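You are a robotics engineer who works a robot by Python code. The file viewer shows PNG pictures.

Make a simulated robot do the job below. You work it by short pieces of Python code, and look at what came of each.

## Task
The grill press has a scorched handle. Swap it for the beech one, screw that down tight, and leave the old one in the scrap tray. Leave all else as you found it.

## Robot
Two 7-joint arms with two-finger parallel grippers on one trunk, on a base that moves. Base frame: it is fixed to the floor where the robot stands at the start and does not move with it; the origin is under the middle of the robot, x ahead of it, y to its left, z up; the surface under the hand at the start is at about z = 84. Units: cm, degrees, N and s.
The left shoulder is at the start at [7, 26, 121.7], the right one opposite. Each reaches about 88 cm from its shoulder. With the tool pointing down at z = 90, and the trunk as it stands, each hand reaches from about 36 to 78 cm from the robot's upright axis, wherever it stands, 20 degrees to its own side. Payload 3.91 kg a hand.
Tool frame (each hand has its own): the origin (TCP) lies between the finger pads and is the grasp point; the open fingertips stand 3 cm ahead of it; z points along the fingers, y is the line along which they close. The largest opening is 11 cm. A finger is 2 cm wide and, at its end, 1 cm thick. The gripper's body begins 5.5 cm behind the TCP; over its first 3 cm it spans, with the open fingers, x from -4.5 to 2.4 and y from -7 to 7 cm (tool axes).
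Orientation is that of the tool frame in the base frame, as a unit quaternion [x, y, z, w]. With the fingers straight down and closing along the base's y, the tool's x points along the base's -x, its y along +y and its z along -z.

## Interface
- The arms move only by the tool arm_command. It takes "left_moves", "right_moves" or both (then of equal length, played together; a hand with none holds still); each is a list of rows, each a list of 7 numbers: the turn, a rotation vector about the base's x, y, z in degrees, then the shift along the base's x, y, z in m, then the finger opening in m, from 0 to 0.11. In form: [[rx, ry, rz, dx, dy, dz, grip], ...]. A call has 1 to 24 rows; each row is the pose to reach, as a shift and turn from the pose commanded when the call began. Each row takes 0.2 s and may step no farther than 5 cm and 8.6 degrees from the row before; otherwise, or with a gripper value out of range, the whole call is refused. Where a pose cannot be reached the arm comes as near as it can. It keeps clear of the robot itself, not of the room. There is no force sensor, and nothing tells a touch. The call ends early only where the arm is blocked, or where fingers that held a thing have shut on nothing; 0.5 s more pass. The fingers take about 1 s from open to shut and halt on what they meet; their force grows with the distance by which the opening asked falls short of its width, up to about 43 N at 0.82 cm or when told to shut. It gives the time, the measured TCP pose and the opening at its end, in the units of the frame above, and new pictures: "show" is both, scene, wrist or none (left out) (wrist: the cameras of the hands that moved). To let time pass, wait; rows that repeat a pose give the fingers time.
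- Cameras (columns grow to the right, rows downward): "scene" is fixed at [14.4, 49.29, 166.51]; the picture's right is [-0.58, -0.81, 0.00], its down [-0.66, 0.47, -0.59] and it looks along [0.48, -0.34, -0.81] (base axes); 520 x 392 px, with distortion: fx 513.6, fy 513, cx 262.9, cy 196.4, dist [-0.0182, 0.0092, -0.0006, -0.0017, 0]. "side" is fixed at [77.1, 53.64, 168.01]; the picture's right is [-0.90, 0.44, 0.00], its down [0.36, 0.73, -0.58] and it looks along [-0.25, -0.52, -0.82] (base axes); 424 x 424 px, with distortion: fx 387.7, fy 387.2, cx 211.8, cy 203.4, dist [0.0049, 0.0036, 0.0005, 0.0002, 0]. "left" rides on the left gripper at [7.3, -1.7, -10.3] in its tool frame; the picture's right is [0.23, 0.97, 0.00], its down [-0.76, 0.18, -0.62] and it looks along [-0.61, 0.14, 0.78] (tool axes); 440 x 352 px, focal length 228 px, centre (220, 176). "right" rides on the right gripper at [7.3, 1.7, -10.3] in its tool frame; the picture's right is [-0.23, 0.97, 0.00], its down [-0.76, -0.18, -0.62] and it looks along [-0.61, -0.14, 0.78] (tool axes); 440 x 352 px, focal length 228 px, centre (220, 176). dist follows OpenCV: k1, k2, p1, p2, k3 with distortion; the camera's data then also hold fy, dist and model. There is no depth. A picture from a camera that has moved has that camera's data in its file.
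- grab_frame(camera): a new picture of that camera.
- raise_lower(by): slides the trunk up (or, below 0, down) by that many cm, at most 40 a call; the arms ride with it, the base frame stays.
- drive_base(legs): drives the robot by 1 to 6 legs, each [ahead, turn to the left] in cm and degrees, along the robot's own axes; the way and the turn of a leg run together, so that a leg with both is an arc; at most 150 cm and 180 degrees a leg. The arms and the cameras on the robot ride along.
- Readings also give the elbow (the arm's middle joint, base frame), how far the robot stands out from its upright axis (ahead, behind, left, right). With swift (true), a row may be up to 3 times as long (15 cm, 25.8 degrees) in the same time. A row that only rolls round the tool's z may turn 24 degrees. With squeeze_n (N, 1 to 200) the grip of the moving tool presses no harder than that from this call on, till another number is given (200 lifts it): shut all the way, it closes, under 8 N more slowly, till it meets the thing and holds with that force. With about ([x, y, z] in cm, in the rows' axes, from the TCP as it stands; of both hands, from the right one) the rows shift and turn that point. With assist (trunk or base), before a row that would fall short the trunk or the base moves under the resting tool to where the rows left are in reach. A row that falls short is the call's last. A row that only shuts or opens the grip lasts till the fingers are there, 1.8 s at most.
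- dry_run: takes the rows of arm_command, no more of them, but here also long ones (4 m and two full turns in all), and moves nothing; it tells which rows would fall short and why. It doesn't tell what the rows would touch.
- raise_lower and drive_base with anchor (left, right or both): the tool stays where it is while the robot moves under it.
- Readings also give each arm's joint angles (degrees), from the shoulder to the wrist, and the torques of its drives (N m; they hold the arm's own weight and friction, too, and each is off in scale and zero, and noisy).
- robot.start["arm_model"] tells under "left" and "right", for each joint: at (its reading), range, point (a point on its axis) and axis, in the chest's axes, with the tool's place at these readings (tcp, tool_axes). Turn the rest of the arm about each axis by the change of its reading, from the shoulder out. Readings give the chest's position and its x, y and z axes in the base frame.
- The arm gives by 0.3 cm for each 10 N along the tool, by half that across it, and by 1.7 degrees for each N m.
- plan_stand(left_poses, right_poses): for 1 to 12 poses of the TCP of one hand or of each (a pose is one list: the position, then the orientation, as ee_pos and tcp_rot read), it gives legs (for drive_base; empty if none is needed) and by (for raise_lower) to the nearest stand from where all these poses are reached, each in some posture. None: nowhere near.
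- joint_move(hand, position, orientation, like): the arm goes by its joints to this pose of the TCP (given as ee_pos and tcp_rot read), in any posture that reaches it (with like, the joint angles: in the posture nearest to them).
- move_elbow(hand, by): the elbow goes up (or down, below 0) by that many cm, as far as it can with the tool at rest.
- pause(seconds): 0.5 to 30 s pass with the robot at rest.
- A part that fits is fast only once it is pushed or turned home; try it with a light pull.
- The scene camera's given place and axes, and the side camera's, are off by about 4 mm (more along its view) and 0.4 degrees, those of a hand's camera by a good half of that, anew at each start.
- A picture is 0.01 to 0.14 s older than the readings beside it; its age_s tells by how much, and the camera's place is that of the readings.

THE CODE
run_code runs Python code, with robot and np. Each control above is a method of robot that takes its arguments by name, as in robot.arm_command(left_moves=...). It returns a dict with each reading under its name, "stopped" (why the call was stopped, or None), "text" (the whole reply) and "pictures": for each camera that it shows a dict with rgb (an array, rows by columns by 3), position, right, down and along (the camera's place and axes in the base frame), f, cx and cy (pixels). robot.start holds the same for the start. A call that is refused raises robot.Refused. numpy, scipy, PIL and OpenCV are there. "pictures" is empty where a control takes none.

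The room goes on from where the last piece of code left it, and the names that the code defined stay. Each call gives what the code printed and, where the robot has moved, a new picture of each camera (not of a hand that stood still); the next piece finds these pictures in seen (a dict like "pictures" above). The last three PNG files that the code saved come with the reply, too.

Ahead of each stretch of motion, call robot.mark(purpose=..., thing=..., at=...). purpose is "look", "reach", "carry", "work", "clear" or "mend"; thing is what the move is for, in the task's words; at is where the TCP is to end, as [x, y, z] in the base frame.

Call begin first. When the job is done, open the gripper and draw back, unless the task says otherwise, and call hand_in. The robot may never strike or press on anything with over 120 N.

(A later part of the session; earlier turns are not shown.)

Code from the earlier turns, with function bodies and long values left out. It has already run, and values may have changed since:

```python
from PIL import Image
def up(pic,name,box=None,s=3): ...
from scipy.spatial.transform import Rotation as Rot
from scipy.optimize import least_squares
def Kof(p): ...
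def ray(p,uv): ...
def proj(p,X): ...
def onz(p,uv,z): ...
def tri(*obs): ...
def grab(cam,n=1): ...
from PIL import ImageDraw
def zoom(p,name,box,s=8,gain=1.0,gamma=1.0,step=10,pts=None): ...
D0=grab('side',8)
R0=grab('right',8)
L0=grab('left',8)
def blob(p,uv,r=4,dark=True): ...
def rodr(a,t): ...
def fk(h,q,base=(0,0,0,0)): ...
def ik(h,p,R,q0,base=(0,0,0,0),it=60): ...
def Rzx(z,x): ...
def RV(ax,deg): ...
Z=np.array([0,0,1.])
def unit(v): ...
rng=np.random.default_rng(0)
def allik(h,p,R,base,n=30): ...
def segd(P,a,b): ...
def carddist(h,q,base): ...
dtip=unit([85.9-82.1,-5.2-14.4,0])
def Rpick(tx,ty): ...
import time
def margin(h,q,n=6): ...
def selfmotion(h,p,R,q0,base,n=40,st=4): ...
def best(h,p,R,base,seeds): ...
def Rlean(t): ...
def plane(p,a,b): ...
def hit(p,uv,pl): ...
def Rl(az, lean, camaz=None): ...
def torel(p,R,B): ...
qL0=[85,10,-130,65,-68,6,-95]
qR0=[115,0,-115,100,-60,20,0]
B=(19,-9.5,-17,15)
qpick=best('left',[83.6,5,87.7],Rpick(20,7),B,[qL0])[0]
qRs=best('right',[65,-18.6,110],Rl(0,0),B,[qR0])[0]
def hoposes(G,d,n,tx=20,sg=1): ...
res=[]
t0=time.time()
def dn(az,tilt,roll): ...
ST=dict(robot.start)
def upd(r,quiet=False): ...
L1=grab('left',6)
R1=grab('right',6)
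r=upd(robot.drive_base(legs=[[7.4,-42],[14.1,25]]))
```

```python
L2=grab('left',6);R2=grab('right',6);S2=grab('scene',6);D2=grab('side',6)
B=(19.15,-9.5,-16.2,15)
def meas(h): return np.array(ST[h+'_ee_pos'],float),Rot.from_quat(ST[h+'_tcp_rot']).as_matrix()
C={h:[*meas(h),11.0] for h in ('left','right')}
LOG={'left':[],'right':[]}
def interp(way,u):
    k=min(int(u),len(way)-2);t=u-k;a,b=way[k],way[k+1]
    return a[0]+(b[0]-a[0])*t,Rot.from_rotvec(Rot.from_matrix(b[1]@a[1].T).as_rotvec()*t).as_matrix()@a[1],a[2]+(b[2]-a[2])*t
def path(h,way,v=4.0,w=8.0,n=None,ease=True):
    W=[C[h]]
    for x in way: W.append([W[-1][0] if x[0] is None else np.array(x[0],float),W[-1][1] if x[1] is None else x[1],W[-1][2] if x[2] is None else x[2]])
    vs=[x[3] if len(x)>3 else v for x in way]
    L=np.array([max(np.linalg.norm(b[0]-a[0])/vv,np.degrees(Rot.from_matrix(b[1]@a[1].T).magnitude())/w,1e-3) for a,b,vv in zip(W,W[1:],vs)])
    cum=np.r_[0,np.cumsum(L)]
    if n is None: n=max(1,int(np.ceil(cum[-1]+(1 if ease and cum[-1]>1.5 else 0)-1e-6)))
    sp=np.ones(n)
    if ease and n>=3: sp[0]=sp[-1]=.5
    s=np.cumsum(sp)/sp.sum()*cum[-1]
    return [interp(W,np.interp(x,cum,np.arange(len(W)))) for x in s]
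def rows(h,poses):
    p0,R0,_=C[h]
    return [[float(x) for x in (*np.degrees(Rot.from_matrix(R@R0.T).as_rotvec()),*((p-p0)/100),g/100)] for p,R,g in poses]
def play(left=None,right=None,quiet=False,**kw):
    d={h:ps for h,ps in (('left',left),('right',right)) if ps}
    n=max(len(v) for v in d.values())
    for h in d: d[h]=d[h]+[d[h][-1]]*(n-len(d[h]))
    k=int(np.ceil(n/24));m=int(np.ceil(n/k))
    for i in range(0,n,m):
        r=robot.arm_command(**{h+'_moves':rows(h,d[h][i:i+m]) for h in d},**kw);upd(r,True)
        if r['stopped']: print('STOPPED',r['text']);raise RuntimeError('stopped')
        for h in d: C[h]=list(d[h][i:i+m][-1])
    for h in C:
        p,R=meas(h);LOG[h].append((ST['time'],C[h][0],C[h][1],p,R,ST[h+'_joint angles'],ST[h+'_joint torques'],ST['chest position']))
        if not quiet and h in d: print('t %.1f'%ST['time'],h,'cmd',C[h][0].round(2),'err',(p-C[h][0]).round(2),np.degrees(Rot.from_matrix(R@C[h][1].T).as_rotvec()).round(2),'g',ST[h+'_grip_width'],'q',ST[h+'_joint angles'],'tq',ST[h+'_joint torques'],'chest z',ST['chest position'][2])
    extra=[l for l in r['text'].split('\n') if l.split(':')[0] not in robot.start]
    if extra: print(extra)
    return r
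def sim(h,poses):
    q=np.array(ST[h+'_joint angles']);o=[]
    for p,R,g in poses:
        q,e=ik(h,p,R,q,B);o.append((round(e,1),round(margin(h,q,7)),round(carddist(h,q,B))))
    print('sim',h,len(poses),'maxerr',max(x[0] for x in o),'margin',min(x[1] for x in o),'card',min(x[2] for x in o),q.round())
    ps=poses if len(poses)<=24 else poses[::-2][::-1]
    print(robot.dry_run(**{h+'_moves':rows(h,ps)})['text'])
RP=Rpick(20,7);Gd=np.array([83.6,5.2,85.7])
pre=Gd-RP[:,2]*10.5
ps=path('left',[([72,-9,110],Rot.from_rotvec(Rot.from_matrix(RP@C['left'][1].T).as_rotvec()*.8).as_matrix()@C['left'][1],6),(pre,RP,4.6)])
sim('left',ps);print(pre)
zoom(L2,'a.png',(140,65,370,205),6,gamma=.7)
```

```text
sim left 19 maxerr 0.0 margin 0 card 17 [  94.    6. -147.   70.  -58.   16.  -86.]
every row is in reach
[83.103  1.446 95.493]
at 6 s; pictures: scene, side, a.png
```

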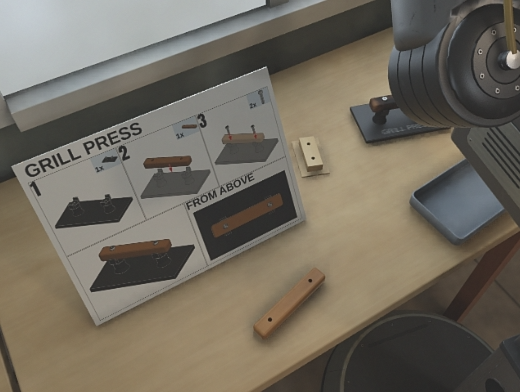

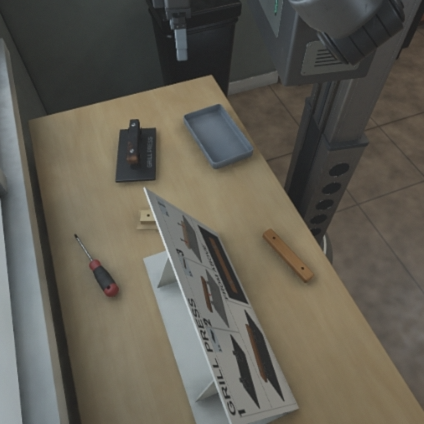

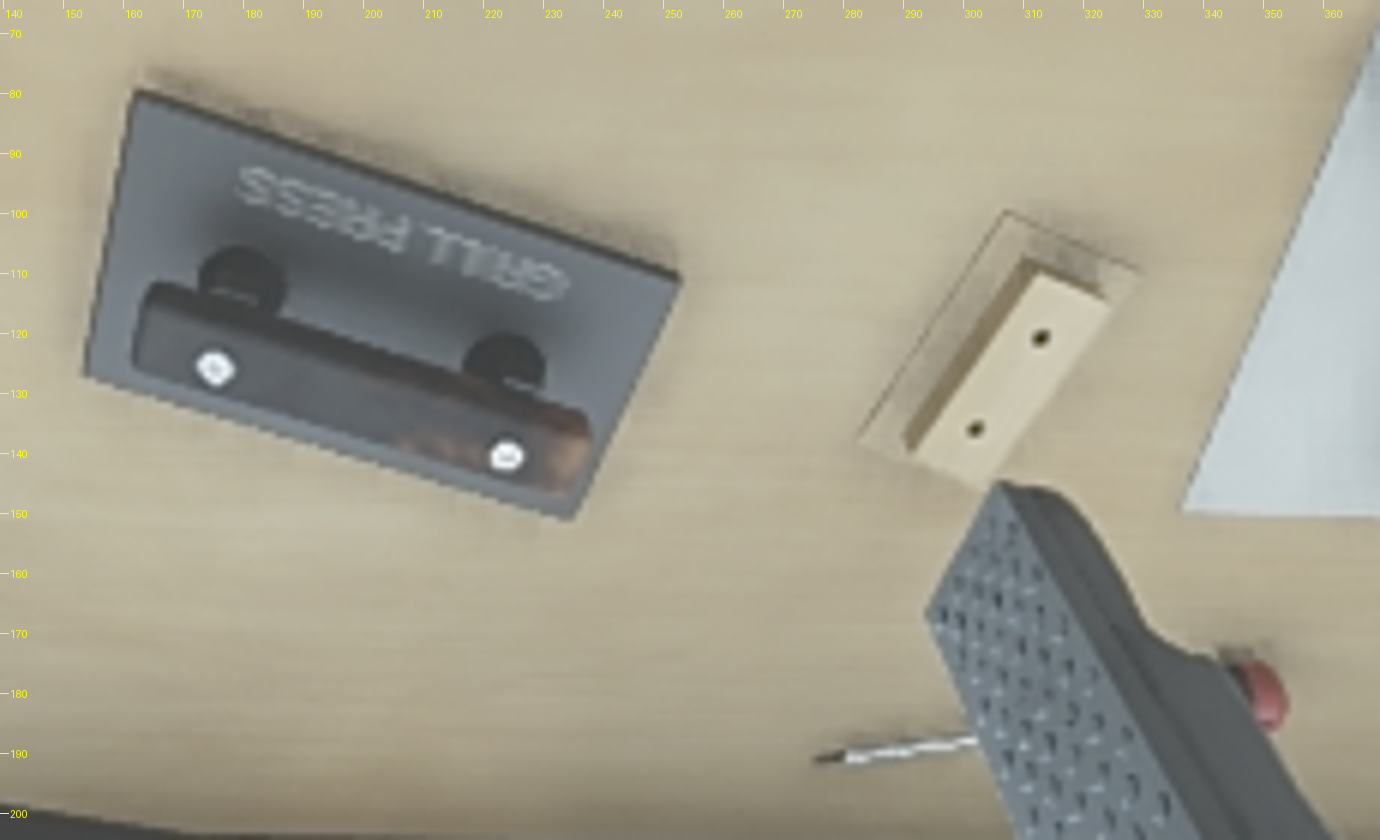

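```python
robot.mark(purpose='reach',thing='screwdriver',at=pre.tolist())
play(left=ps)
print(ST['left_elbow'],carddist('left',ST['left_joint angles'],B))
L3=grab('left',6);D3=grab('side',6);S3=grab('scene',6)
zoom(L3,'a.png',(100,0,340,240),5,gamma=.7,pts=proj(L3,[Gd,Gd+dtip*5,Gd-dtip*5]))
zoom(D3,'b.png',(0,100,220,320),5,gamma=.7)
```

```text
t 10.7 left cmd [83.1   1.45 95.49] err [-0.14 -0.19  0.04] [-0.08 -0.18  0.15] g 4.71 q [89.2, 10.1, -132.7, 66.4, -69.5, 7.2, -93.1] tq [25.36, 0.21, 4.54, -1.11, -0.85, -0.17, 0.12] chest z 136.74
["left joints allow a turn about the tool's z of: [80.0, -270.0]"]
[70.17, 7.49, 133.98] 16.725225932076384
at 11 s; pictures: scene, left, side, a.png, b.png
```

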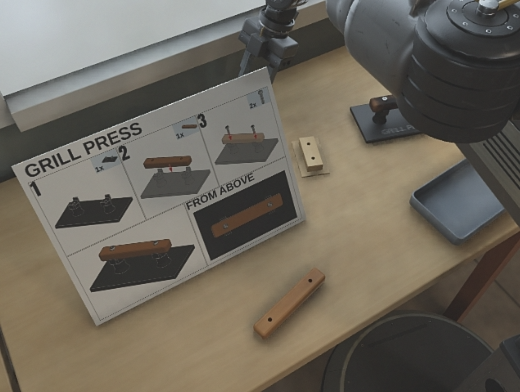

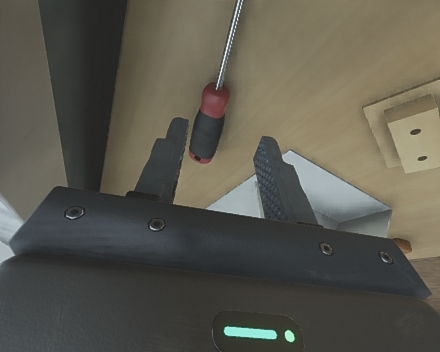

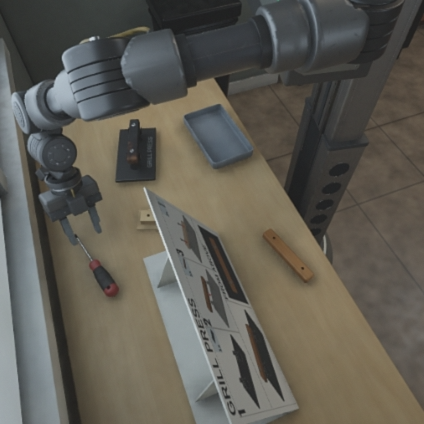

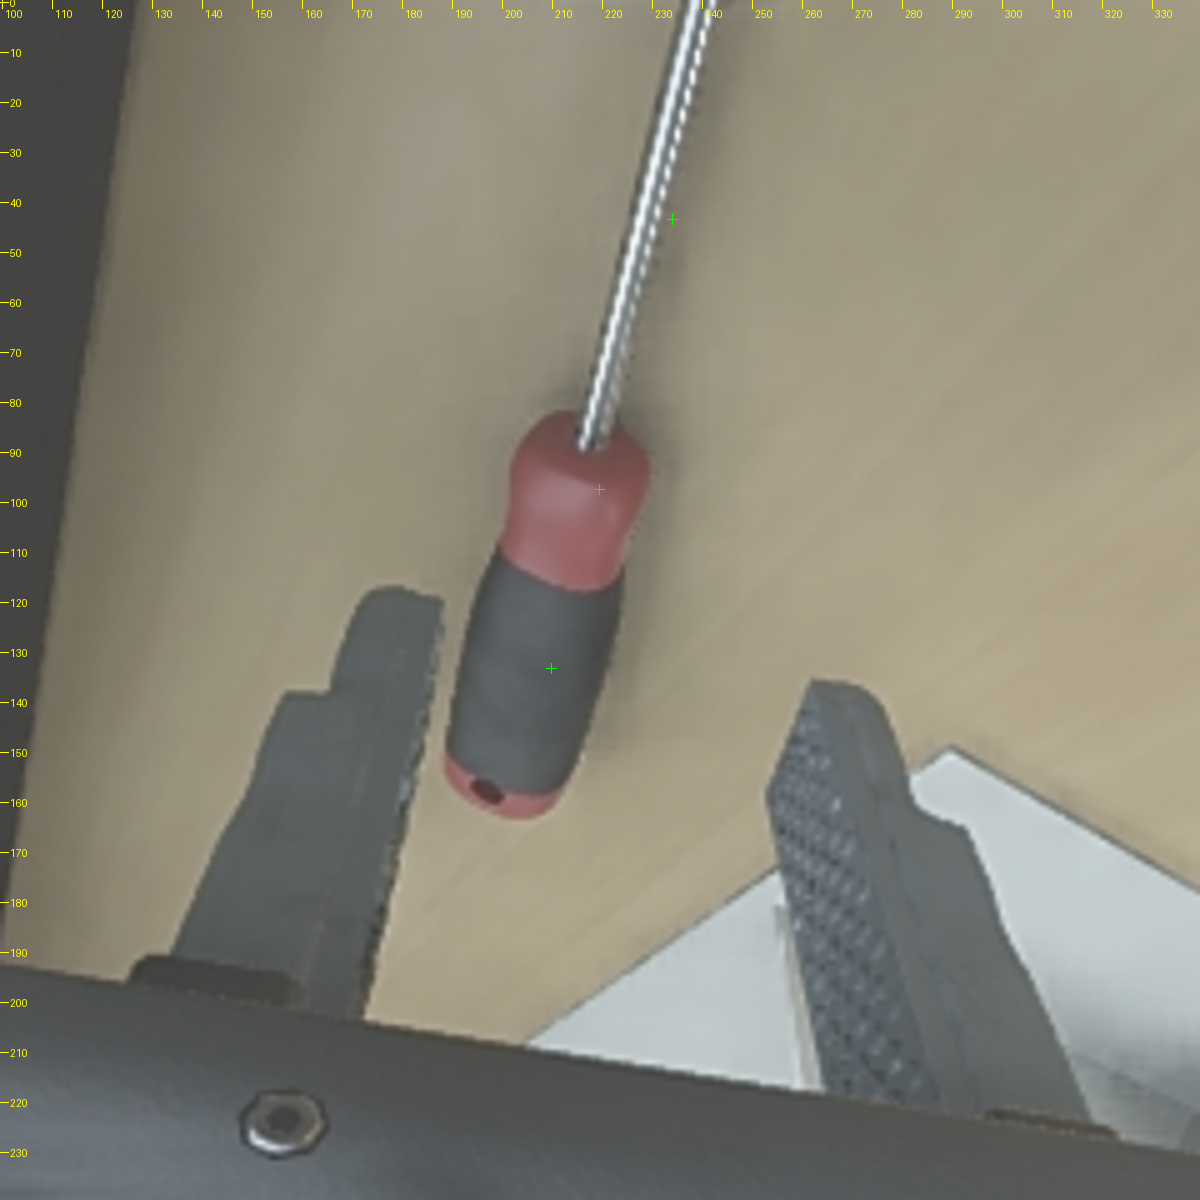

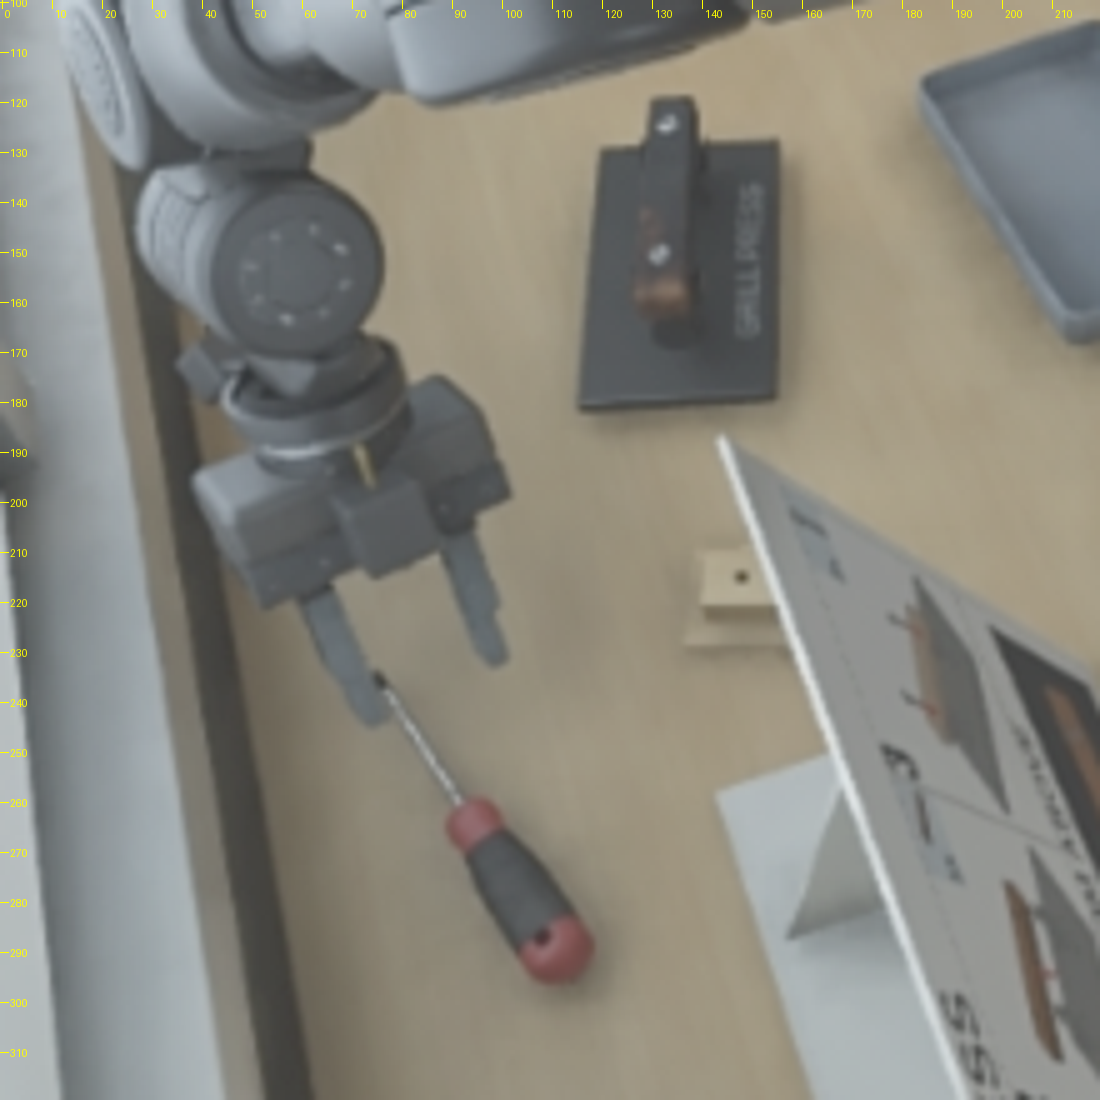

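```python
def mosaic(items,name,r=12,s=10,cols=5,gamma=.7):
    ims=[]
    for lab,p,uv in items:
        u,v=int(round(uv[0])),int(round(uv[1]));im=zoom(p,'/tmp/z.png',(u-r,v-r,u+r+1,v+r+1),s,gamma=gamma,step=5,pts=[uv]);ImageDraw.Draw(im).text((40,im.height-14),lab+' %.1f %.1f'%tuple(uv),fill=(0,255,255));ims.append(im)
    w=ims[0].width;M=Image.new('RGB',(w*min(cols,len(ims)),w*(-(-len(ims)//cols))))
    for i,im in enumerate(ims): M.paste(im,(i%cols*w,i//cols*w))
    M.save(name)
V={'S':(S2,'scene'),'D':(D0,'side'),'R0':(R0,'right'),'R1':(R1,'right'),'R2':(R2,'right'),'L0':(L0,'left'),'L1':(L1,'left'),'L2':(L2,'left'),'L3':(L3,'left')}
zoom(np.hstack([L1['rgb'],R1['rgb']]),'a.png',(0,0,880,260),2,gamma=.7,step=40)
zoom(L3,'b.png',(270,70,440,200),7,gamma=.7)
zoom(R2,'c.png',(330,0,440,90),9,gamma=.7)
```

```text
at 11 s; pictures: a.png, b.png, c.png
```

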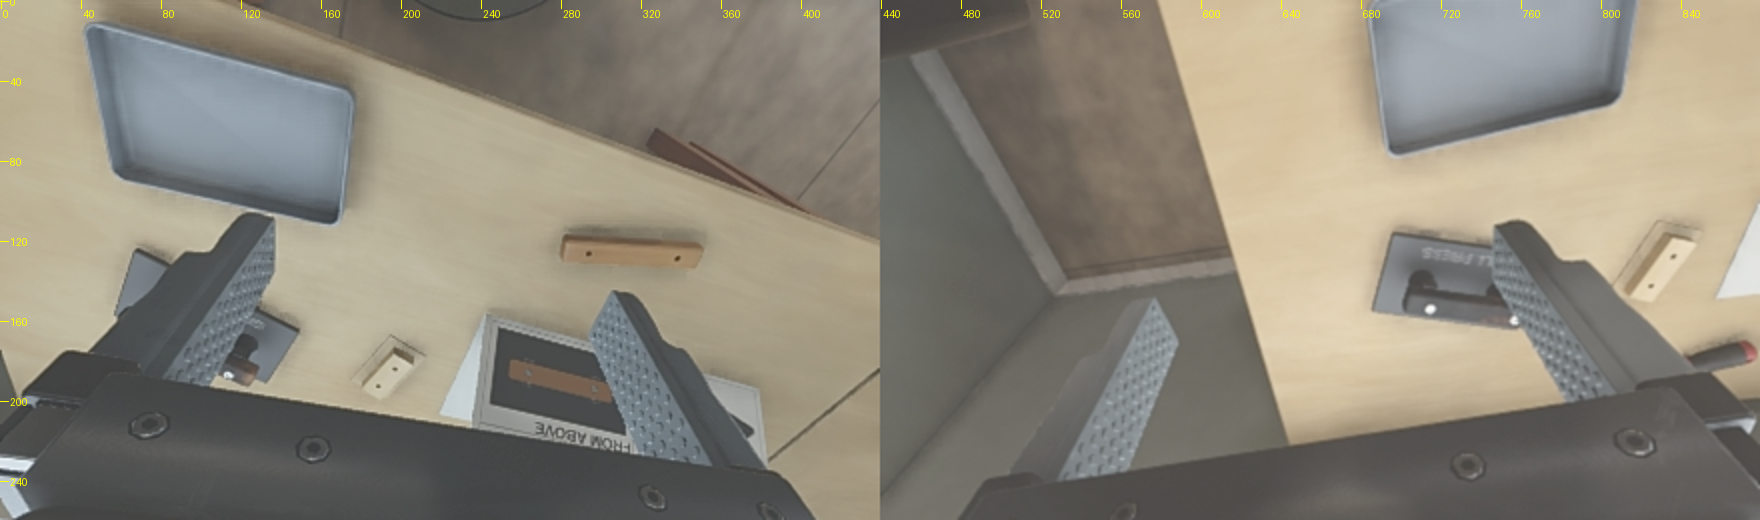

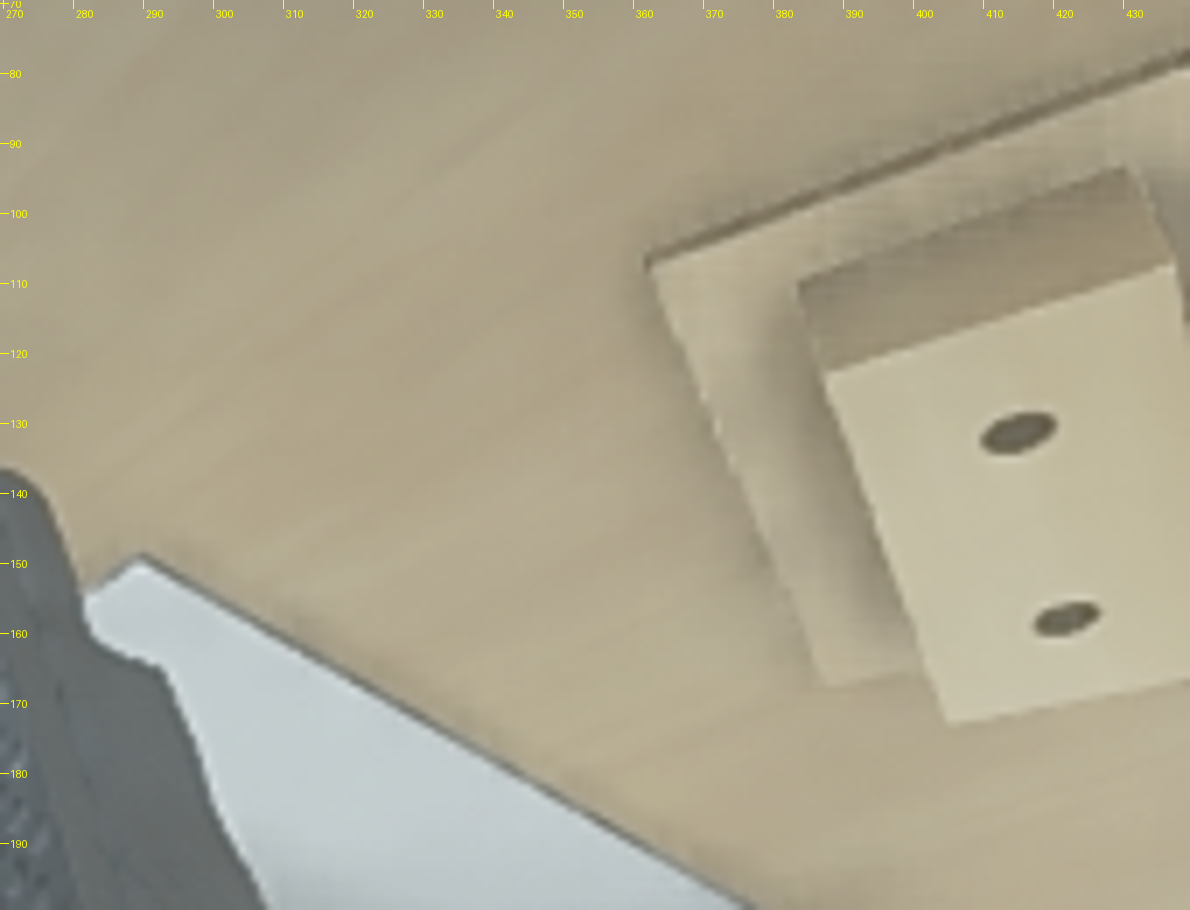

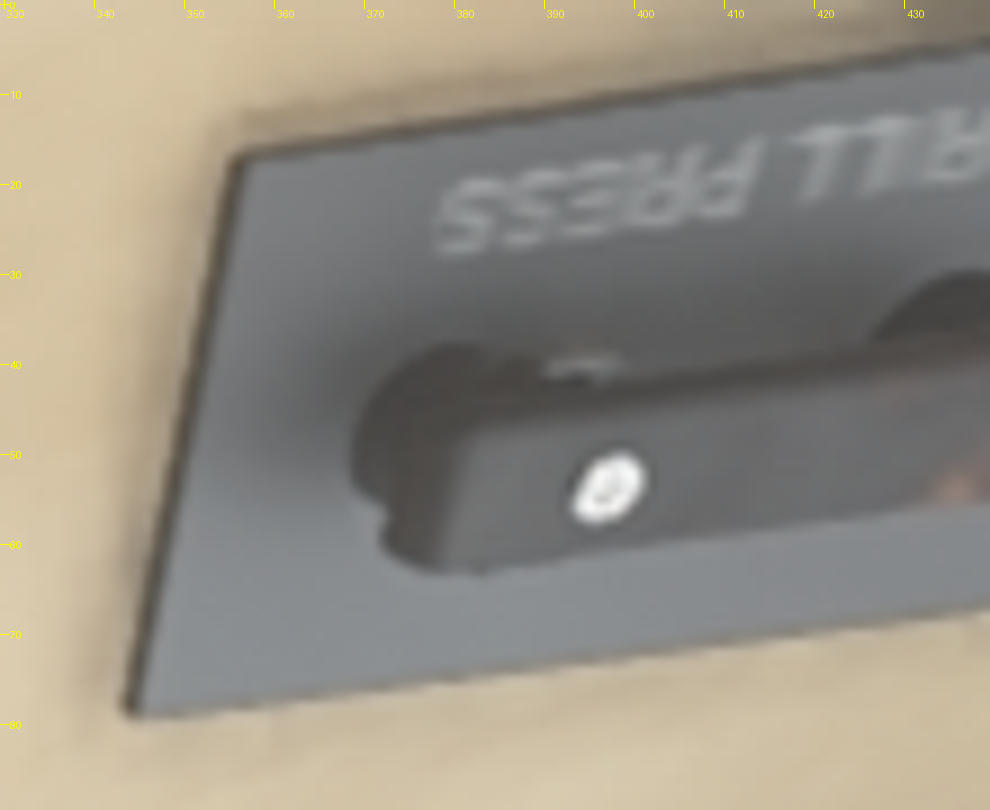

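```python
OB=[]
def ob(v,k,uv,r=0,dark=True,sig=None):
    if r: uv=blob(V[v][0],uv,r,dark)
    OB[:]=[o for o in OB if (o[0],o[1])!=(v,k)]
    OB.append((v,k,np.array(uv,float),sig or (.25 if r else .6)));return uv
for a in [('S','h1',(310,280),4),('S','h2',(269.5,319),4),('S','b1',(308,143),4),('S','b2',(312.6,157.6),4),('D','h1',(273.5,237.3),3),('D','h2',(302,268),3),('D','b1',(147.8,215),3),
 ('L1','h1',(294,126.5),4),('L1','h2',(338.5,129),4),('L1','b1',(189,192.5),3),('L1','b2',(197,184),3),('L0','h2',(374,169.5),4),('R1','b1',(385,142.5),4),('R1','b2',(396,128),4),('L2','b1',(302,136),4),('L2','b2',(313,120.7),4),('L3','b1',(415,131.4),9),('L3','b2',(422,158),8),
 ('S','s1',(384,97.9),0,0,.3),('D','s1',(131.5,150.4),0,0,.4),('D','s2',(132.8,124.1),0,0,.4),('R0','s2',(291.2,201.3),0,0,.3),('R1','s2',(275,154),4,False),('R2','s2',(397,53.5),7,False),('L2','s1',(223.8,140.3),5,False),('L2','s2',(175.4,125.8),5,False),('L1','s1',(114,187),3,False,.5),
 ('S','nl',(365.8,141)),('D','nl',(155,178)),('L2','nl',(253,111.5)),('S','fl',(349.7,106.4)),('D','fl',(115,180)),('L2','fl',(235,151.2)),('R0','nr',(266,151.5)),('D','nr',(155.4,127.3)),('L2','nr',(161.5,80.5)),('R2','nr',(356.3,17)),('R0','fr',(252,195)),('D','fr',(119.6,128.8)),('L2','fr',(153.2,127.2)),('R2','fr',(344.3,79.7)),
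 ('D','cf',(142.5,258)),('L2','cf',(336,150)),('L3','cf',(289.7,149.3)),('R1','cf',(417.3,148.7),0,0,1),('S','ct',(266.5,66.5),0,0,1),('D','ct',(144,186.7),0,0,1),('D','dh',(107.9,286.8)),('L3','dh',(197,157.8)),('D','dt',(74.3,233.5)),('L2','dt',(275,191.3))]: ob(*a)
def adj(p,*ds):
    q=dict(p);M=np.stack([p['right'],p['down'],p['along']],1);pos=np.array(p['position'],float)
    for d in ds: pos=pos+M@d[:3];M=M@Rot.from_rotvec(np.radians(d[3:])).as_matrix()
    q['position']=pos;q['right'],q['down'],q['along']=M.T;return q
CAM={c:np.zeros(6) for c in ('scene','side','left','right')};VN={};PT={}
EXTRA=[]
def ba(verbose=True):
    names=sorted({o[1] for o in OB});names=[k for k in names if sum(o[1]==k for o in OB)>1];obs=[o for o in OB if o[1] in names]
    hv=[v for v in V if V[v][1] in('left','right') and any(o[0]==v for o in obs)];cs=list(CAM)
    for k in names:
        if k not in PT: PT[k]=tri(*[(V[o[0]][0],o[2]) for o in obs if o[1]==k])[0]
    x0=np.r_[np.ravel([CAM[c] for c in cs]),np.ravel([VN.get(v,np.zeros(6)) for v in hv]),np.ravel([PT[k] for k in names])]
    byv={v:[o for o in obs if o[0]==v] for v in V};byv={v:o for v,o in byv.items() if o}
    def un(x): return dict(zip(cs,x[:24].reshape(4,6))),dict(zip(hv,x[24:24+6*len(hv)].reshape(-1,6))),dict(zip(names,x[24+6*len(hv):].reshape(-1,3)))
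    def f(x):
        cm,vn,pt=un(x);r=[]
        for v,os in byv.items():
            p=adj(V[v][0],cm[V[v][1]],vn.get(v,np.zeros(6)));uv=np.atleast_2d(proj(p,[pt[o[1]] for o in os]))
            r.append(((uv-[o[2] for o in os])/np.array([o[3] for o in os])[:,None]).ravel())
        for c in cs: r.append(cm[c]/(np.array([.3,.3,.5,.3,.3,.3]) if c in('scene','side') else np.array([.17,.17,.25,.2,.2,.2])))
        for v in hv: r.append(vn[v]/np.array([.08,.08,.08,.1,.1,.1]))
        for e in EXTRA: r.append(np.atleast_1d(e(cm,vn,pt)))
        return np.concatenate(r)
    s=least_squares(f,x0,loss='soft_l1',f_scale=2);cm,vn,pt=un(s.x);CAM.update(cm);VN.update(vn);PT.update(pt)
    sd=un(np.sqrt(np.diag(np.linalg.inv(s.jac.T@s.jac))))
    if verbose:
        for c in cs: print(c,cm[c].round(2),sd[0][c].round(2))
        for k in names: print(k,pt[k].round(2),sd[2][k].round(2))
    for o in obs:
        e=proj(cv(o[0]),pt[o[1]])-o[2]
        if np.linalg.norm(e)>2.5*o[3]: print('  res',o[0],o[1],e.round(1))
    print('cost',s.cost)
def cv(v): return adj(V[v][0],CAM[V[v][1]],VN.get(v,np.zeros(6)))
ba()
print(np.linalg.norm(PT['h1']-PT['h2']),np.linalg.norm(PT['s1']-PT['s2']))
```

```text
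scene [ 0.25 -0.04  0.34 -0.01  0.26 -0.02] [0.27 0.25 0.32 0.15 0.16 0.17]
side [ 0.14  0.14 -0.42 -0.19  0.05 -0.1 ] [0.26 0.26 0.24 0.15 0.15 0.17]
left [ 0.   -0.01 -0.23 -0.07  0.06 -0.1 ] [0.12 0.13 0.15 0.15 0.14 0.13]
right [ 0.04 -0.09 -0.09  0.05 -0.01 -0.01] [0.14 0.15 0.18 0.16 0.15 0.13]
b1 [67.77 -1.31 86.12] [0.1  0.09 0.19]
b2 [64.16  0.39 86.11] [0.1  0.09 0.19]
cf [73.19  8.45 84.15] [0.11 0.12 0.21]
ct [ 68.98   8.84 110.45] [0.2  0.24 0.32]
dh [82.68 13.35 87.08] [0.12 0.16 0.21]
dt [86.09 -5.31 84.43] [0.18 0.18 0.29]
fl [ 71.69 -16.55  85.19] [0.16 0.16 0.27]
fr [ 64.36 -34.93  85.1 ] [0.17 0.14 0.26]
h1 [42.7  18.33 86.18] [0.11 0.1  0.22]
h2 [40.98 28.19 86.15] [0.12 0.11 0.22]
nl [ 61.79 -12.5   85.11] [0.15 0.14 0.26]
nr [ 54.44 -30.96  85.02] [0.14 0.13 0.25]
s1 [ 64.98 -19.06  91.49] [0.12 0.11 0.21]
s2 [ 61.31 -28.36  91.4 ] [0.13 0.11 0.21]
cost 6.906129577850864
10.001827289637765 10.002782408546413
at 11 s; pictures: none, as the robot has not moved
```

```python
l3=cv('L3');l2=cv('L2');dd=cv('D')
pl=plane(l3,(239.8,0),(218,88))
a=hit(l2,(275,191.3),pl);b=hit(l2,(302,188),pl);c=hit(l2,(353.5,180),pl)
print(a,b,c)
neck,e=tri((l3,(218,88.5)),(dd,(92.5,261.5)));print(neck,e)
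dax=unit(a-c);print(dax,np.linalg.norm(a-c))
def ringpts(c,d,r,n=24):
    u=unit(np.cross(d,[.3,.2,1]));w=np.cross(d,u);return np.array([c+r*(u*np.cos(t)+w*np.sin(t)) for t in np.linspace(0,2*np.pi,n,endpoint=False)])
prof=[(10,.3),(10.6,1.3),(12.6,1.25),(17.5,1.65),(19.5,1.5)]
pts=np.vstack([ringpts(a-dax*s,dax,r,16) for s,r in prof]+[a,a-dax*20.5])
zoom(L3,'a.png',(160,50,270,180),9,gamma=.7,pts=proj(l3,pts))
zoom(D0,'b.png',(65,225,130,305),14,gamma=.8,pts=proj(dd,pts))
```

```text
[86.116 -5.3   84.394] [84.654  1.849 85.042] [82.039 14.815 85.53 ]
[84.103  4.683 85.208] [[-0.36, -0.11], [0.15, -0.06]]
[ 0.198 -0.979 -0.055] 20.554671146339587
at 11 s; pictures: a.png, b.png
```

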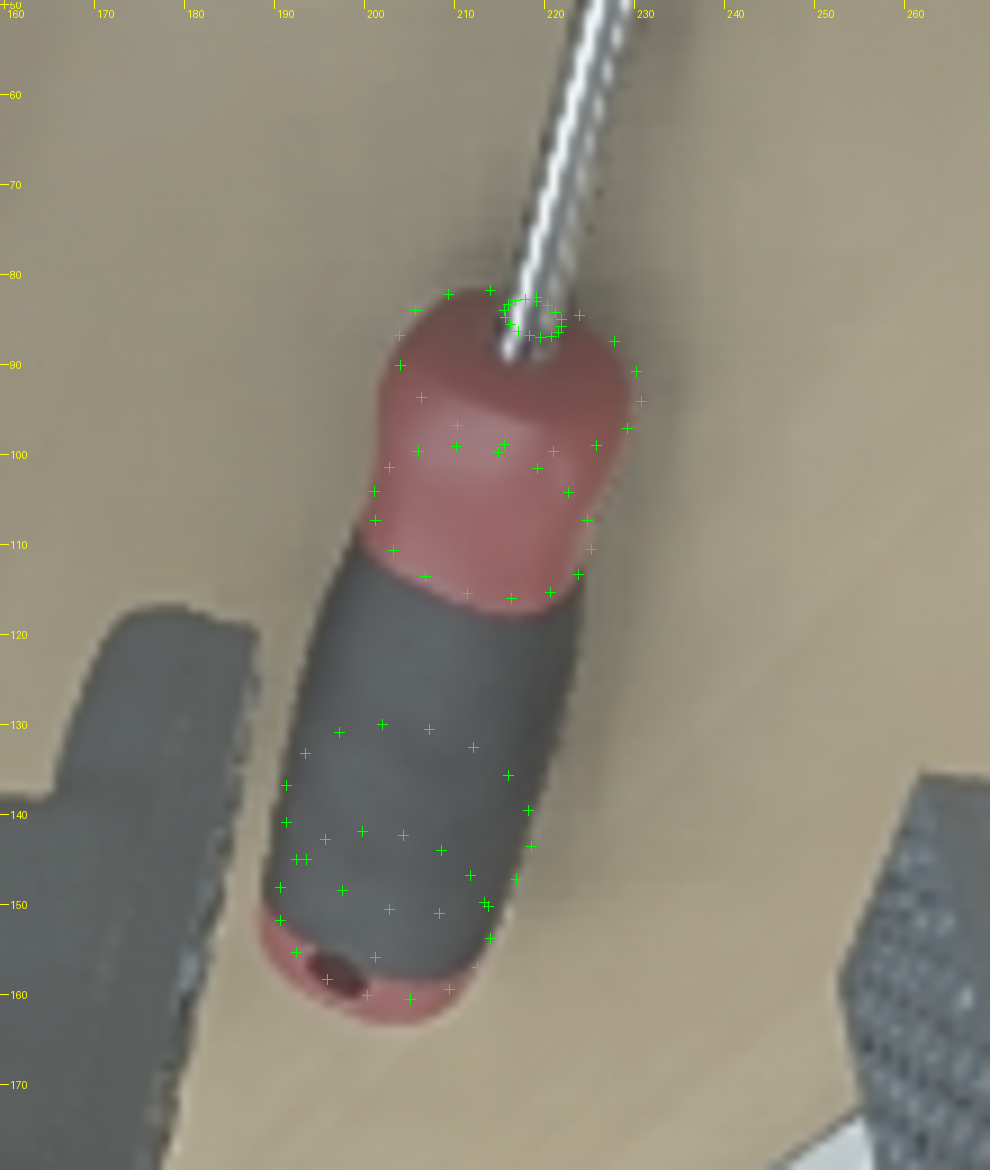

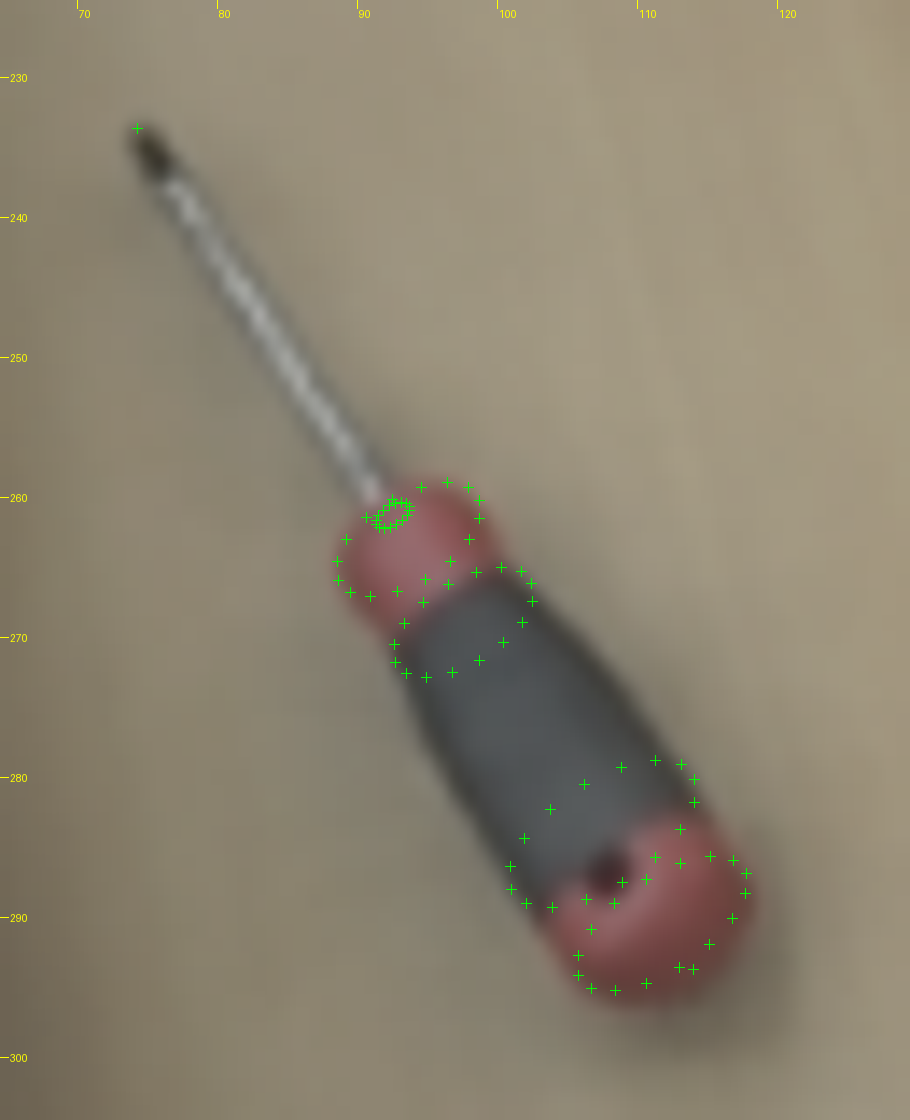

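```python
DT0=np.array([86.12,-5.3,84.38]);DB0=np.array([82.05,15.2,85.75]);dax=unit(DT0-DB0);dtip=unit(dax*[1,1,0])
Gd=DT0-dax*11.8;print(Gd)
p,R,pts,_=fk('left',ST['left_joint angles'],B)
zoom(D3,'a.png',(0,0,260,260),4,gamma=.7,step=20,pts=proj(dd,np.vstack([pts,p])))
for tx,ty in [(20,7),(15,3),(12,3),(15,0)]:
    R=Rpick(tx,ty);pp=Gd-R[:,2]*2.3
    q,e=ik('left',pp,R,ST['left_joint angles'],B);c=selfmotion('left',pp,R,q,B);qb=max(c,key=lambda q:margin('left',q))
    low=min((pp+R@[x,y,3])[2] for x in(-1,1) for y in(-2.9,2.9))
    print(tx,ty,e,q.round(),carddist('left',q,B),carddist('left',qb,B),low)
```

```text
[83.827  6.249 85.152]
20 7 0.0006591178965215054 [  80.   11. -137.   55.  -62.    6.  -99.] 10.711837228889653 10.047662178380138 83.80605838448514
15 3 0.0009221690033164766 [  80.   14. -135.   57.  -58.    9. -103.] 10.6182774923195 10.031221710150268 84.06637200688152
12 3 0.000904430547633859 [  81.   17. -134.   60.  -56.    8. -102.] 10.427517370610484 9.692506788175422 84.10866607695715
15 0 0.0021628133944456298 [  80.   13. -136.   52.  -59.   14. -106.] 10.844561153585527 10.274321802304957 84.21686494003768
at 11 s; pictures: a.png
```

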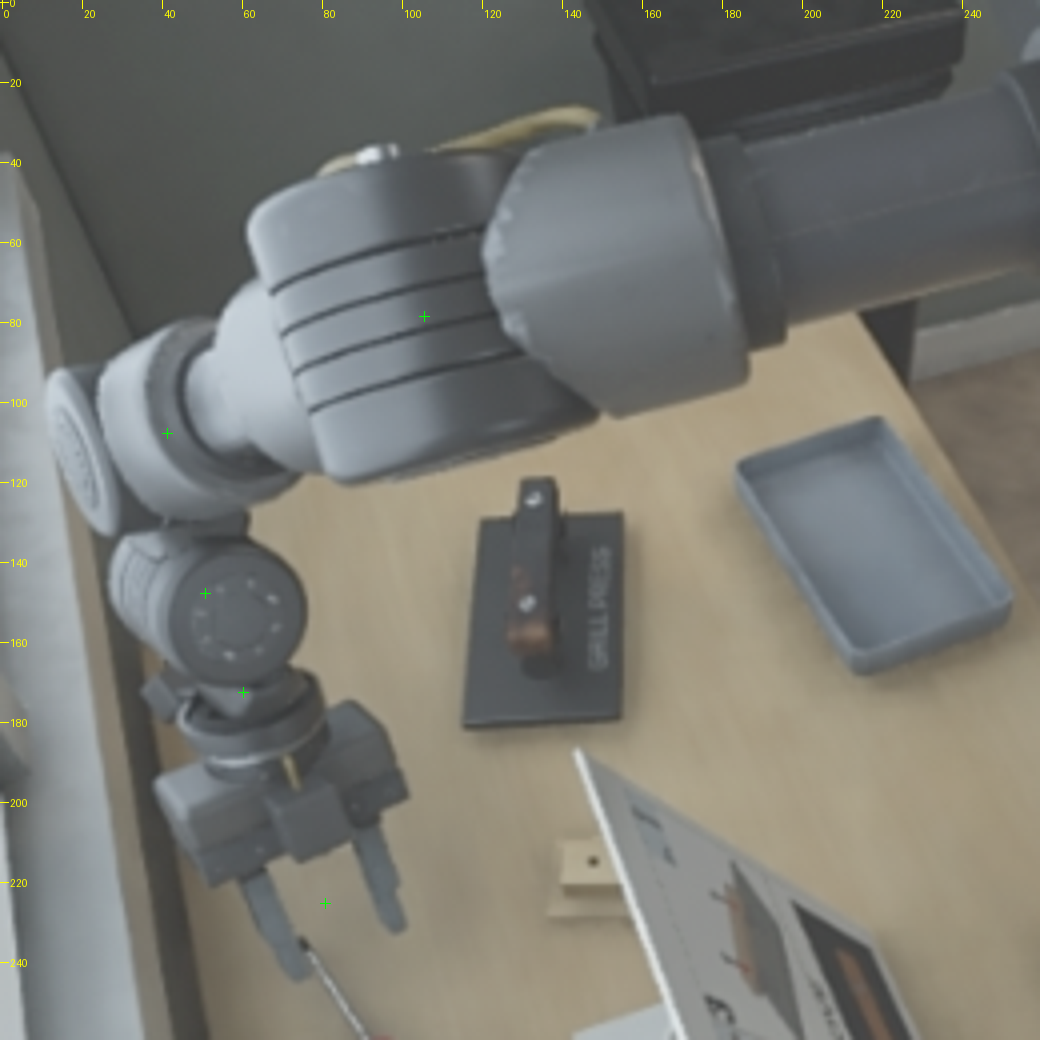

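```python
RP=Rpick(15,1);pPick=Gd-RP[:,2]*2.3+[.08,.08,0]
robot.mark(purpose='reach',thing='screwdriver',at=pPick.tolist())
play(left=path('left',[(pPick-RP[:,2]*3,RP,4.2,2.5),(pPick,RP,4.2,1.2)]))
print(carddist('left',ST['left_joint angles'],B))
L4=grab('left',6);l4=adj(L4,CAM['left'])
zoom(L4,'a.png',(100,0,340,240),5,gamma=.7,pts=proj(l4,[DT0-dax*s for s in (6,8,10.1,11.8,14)]))
```

```text
t 12.4 left cmd [83.98  5.74 87.37] err [-0.29  0.04 -0.01] [ 0.02 -0.09  0.17] g 4.1 q [77.1, 15.1, -125.8, 50.8, -64.9, 7.1, -110.3] tq [24.66, 1.59, 4.58, -0.7, -0.59, -0.18, 0.1] chest z 136.75
["left joints allow a turn about the tool's z of: [70.0, -310.0]"]
10.136582749531136
at 12 s; pictures: scene, left, side, a.png
```

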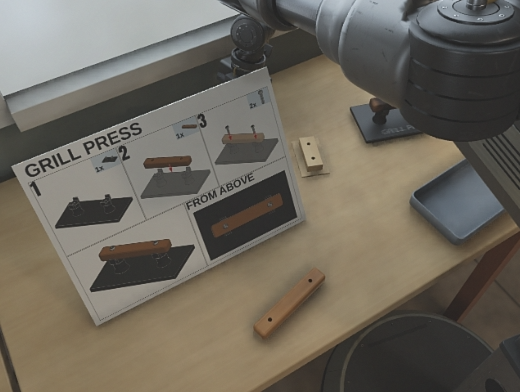

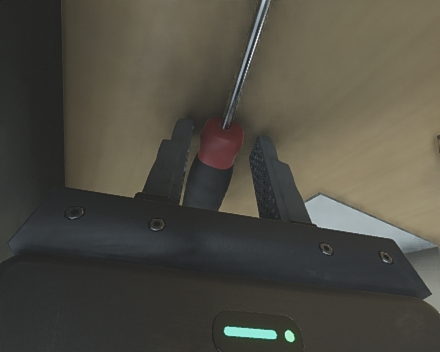

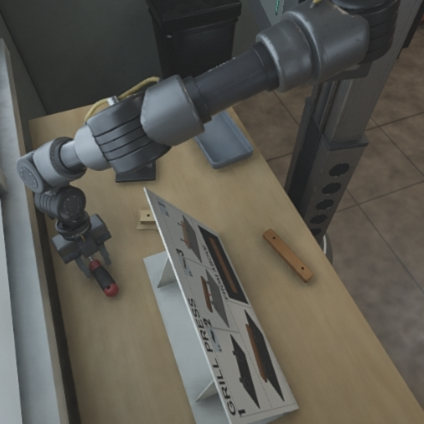

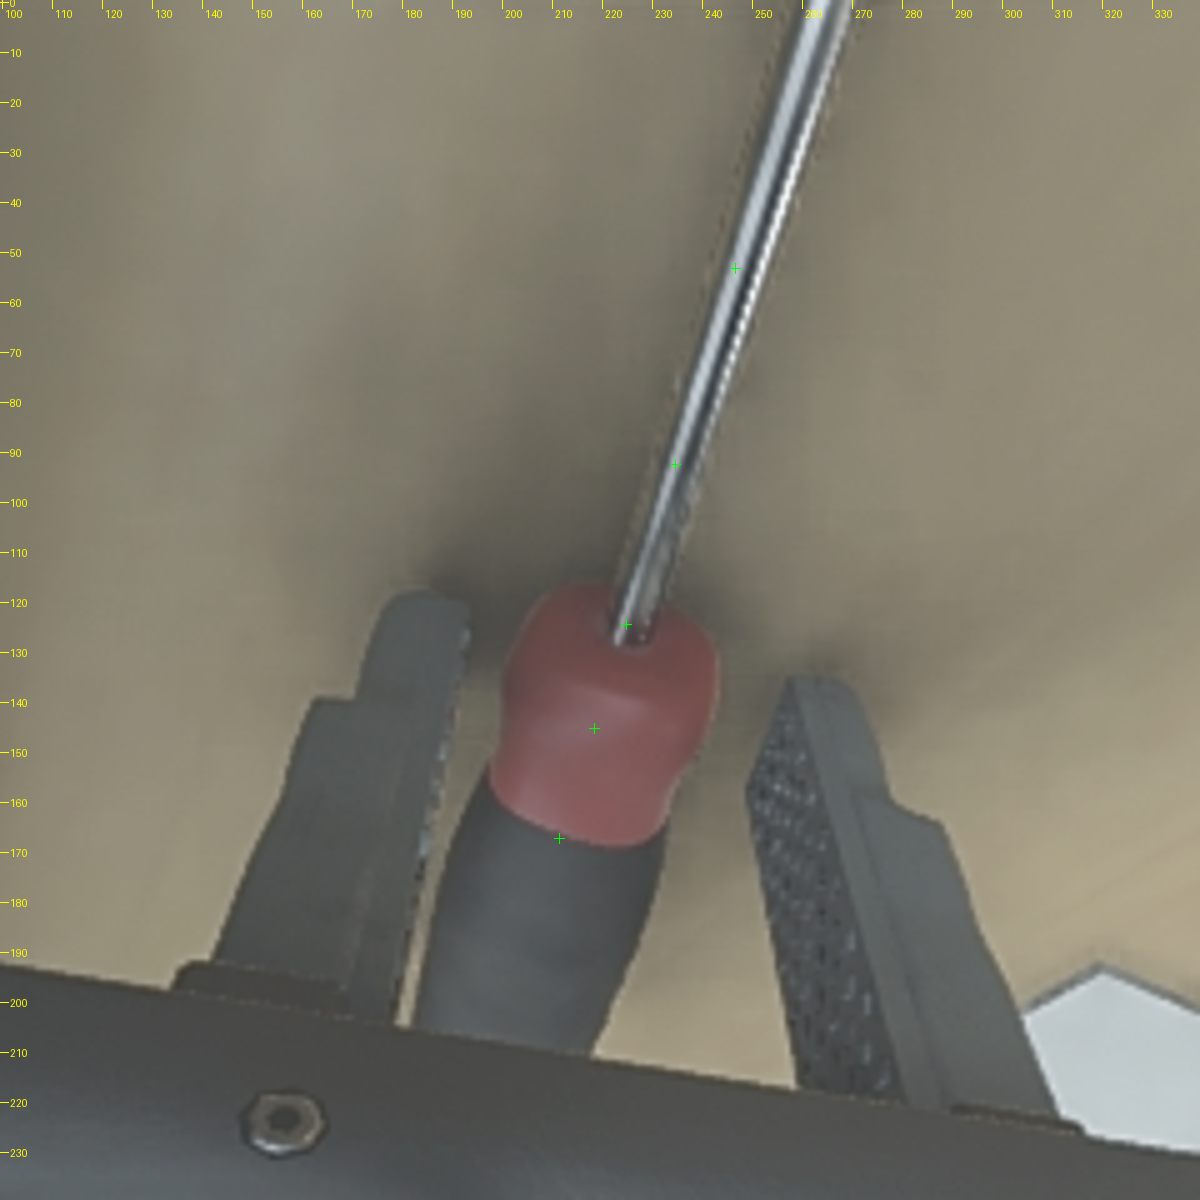

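```python
def grip(h,g,**kw): return play(**{h:[(C[h][0],C[h][1],g)]},**kw)
grip('left',0)
L5=grab('left',6);l5=adj(L5,CAM['left'])
zoom(L5,'a.png',(100,0,340,240),5,gamma=.7,pts=proj(l5,[DT0-dax*s for s in (6,8,10.1,11.8,14)]))
# hand-over poses
dT=RP.T@dax;GT=np.array([0,0,2.3]);print(dT)
dT=unit(dT*[1,0,1]);txe=np.degrees(np.arctan2(-dT[2],dT[0]));print(txe)
G=np.array([62,-26,116.]);d,n=dn(70,58,5)
pL,RL,pR,RR=hoposes(G,d,n,txe,-1);pL=G-RL@GT
print(best('left',pL,RL,B,[[60,35,-80,100,-40,20,80]]),best('right',pR,RR,B,[qRs]),best('right',pR-12*d,RR,B,[qRs]))
print(np.degrees(Rot.from_matrix(RL@RP.T).as_rotvec()))
```

```text
t 13.2 left cmd [83.98  5.74 87.37] err [-0.33  0.04 -0.  ] [ 0.02 -0.09  0.17] g 2.63 q [77.1, 15.1, -125.9, 50.8, -64.9, 7.1, -110.3] tq [24.19, 0.43, 4.32, -0.97, -0.47, -0.07, 0.1] chest z 136.75
["left joints allow a turn about the tool's z of: [70.0, -310.0]"]
[ 0.981  0.001 -0.195]
11.25020394496865
[array([ 89.849,  23.901, -88.844, 108.679, -48.7  ,  11.215,  84.452])] [array([ 58.512,  41.214, -49.891, 122.648, -60.764,   3.429,  -9.221])] [array([ 62.421,  56.106, -42.202, 124.156, -62.666,  21.056,  -8.154])]
[  7.962  37.129 143.529]
at 13 s; pictures: scene, left, side, a.png
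```

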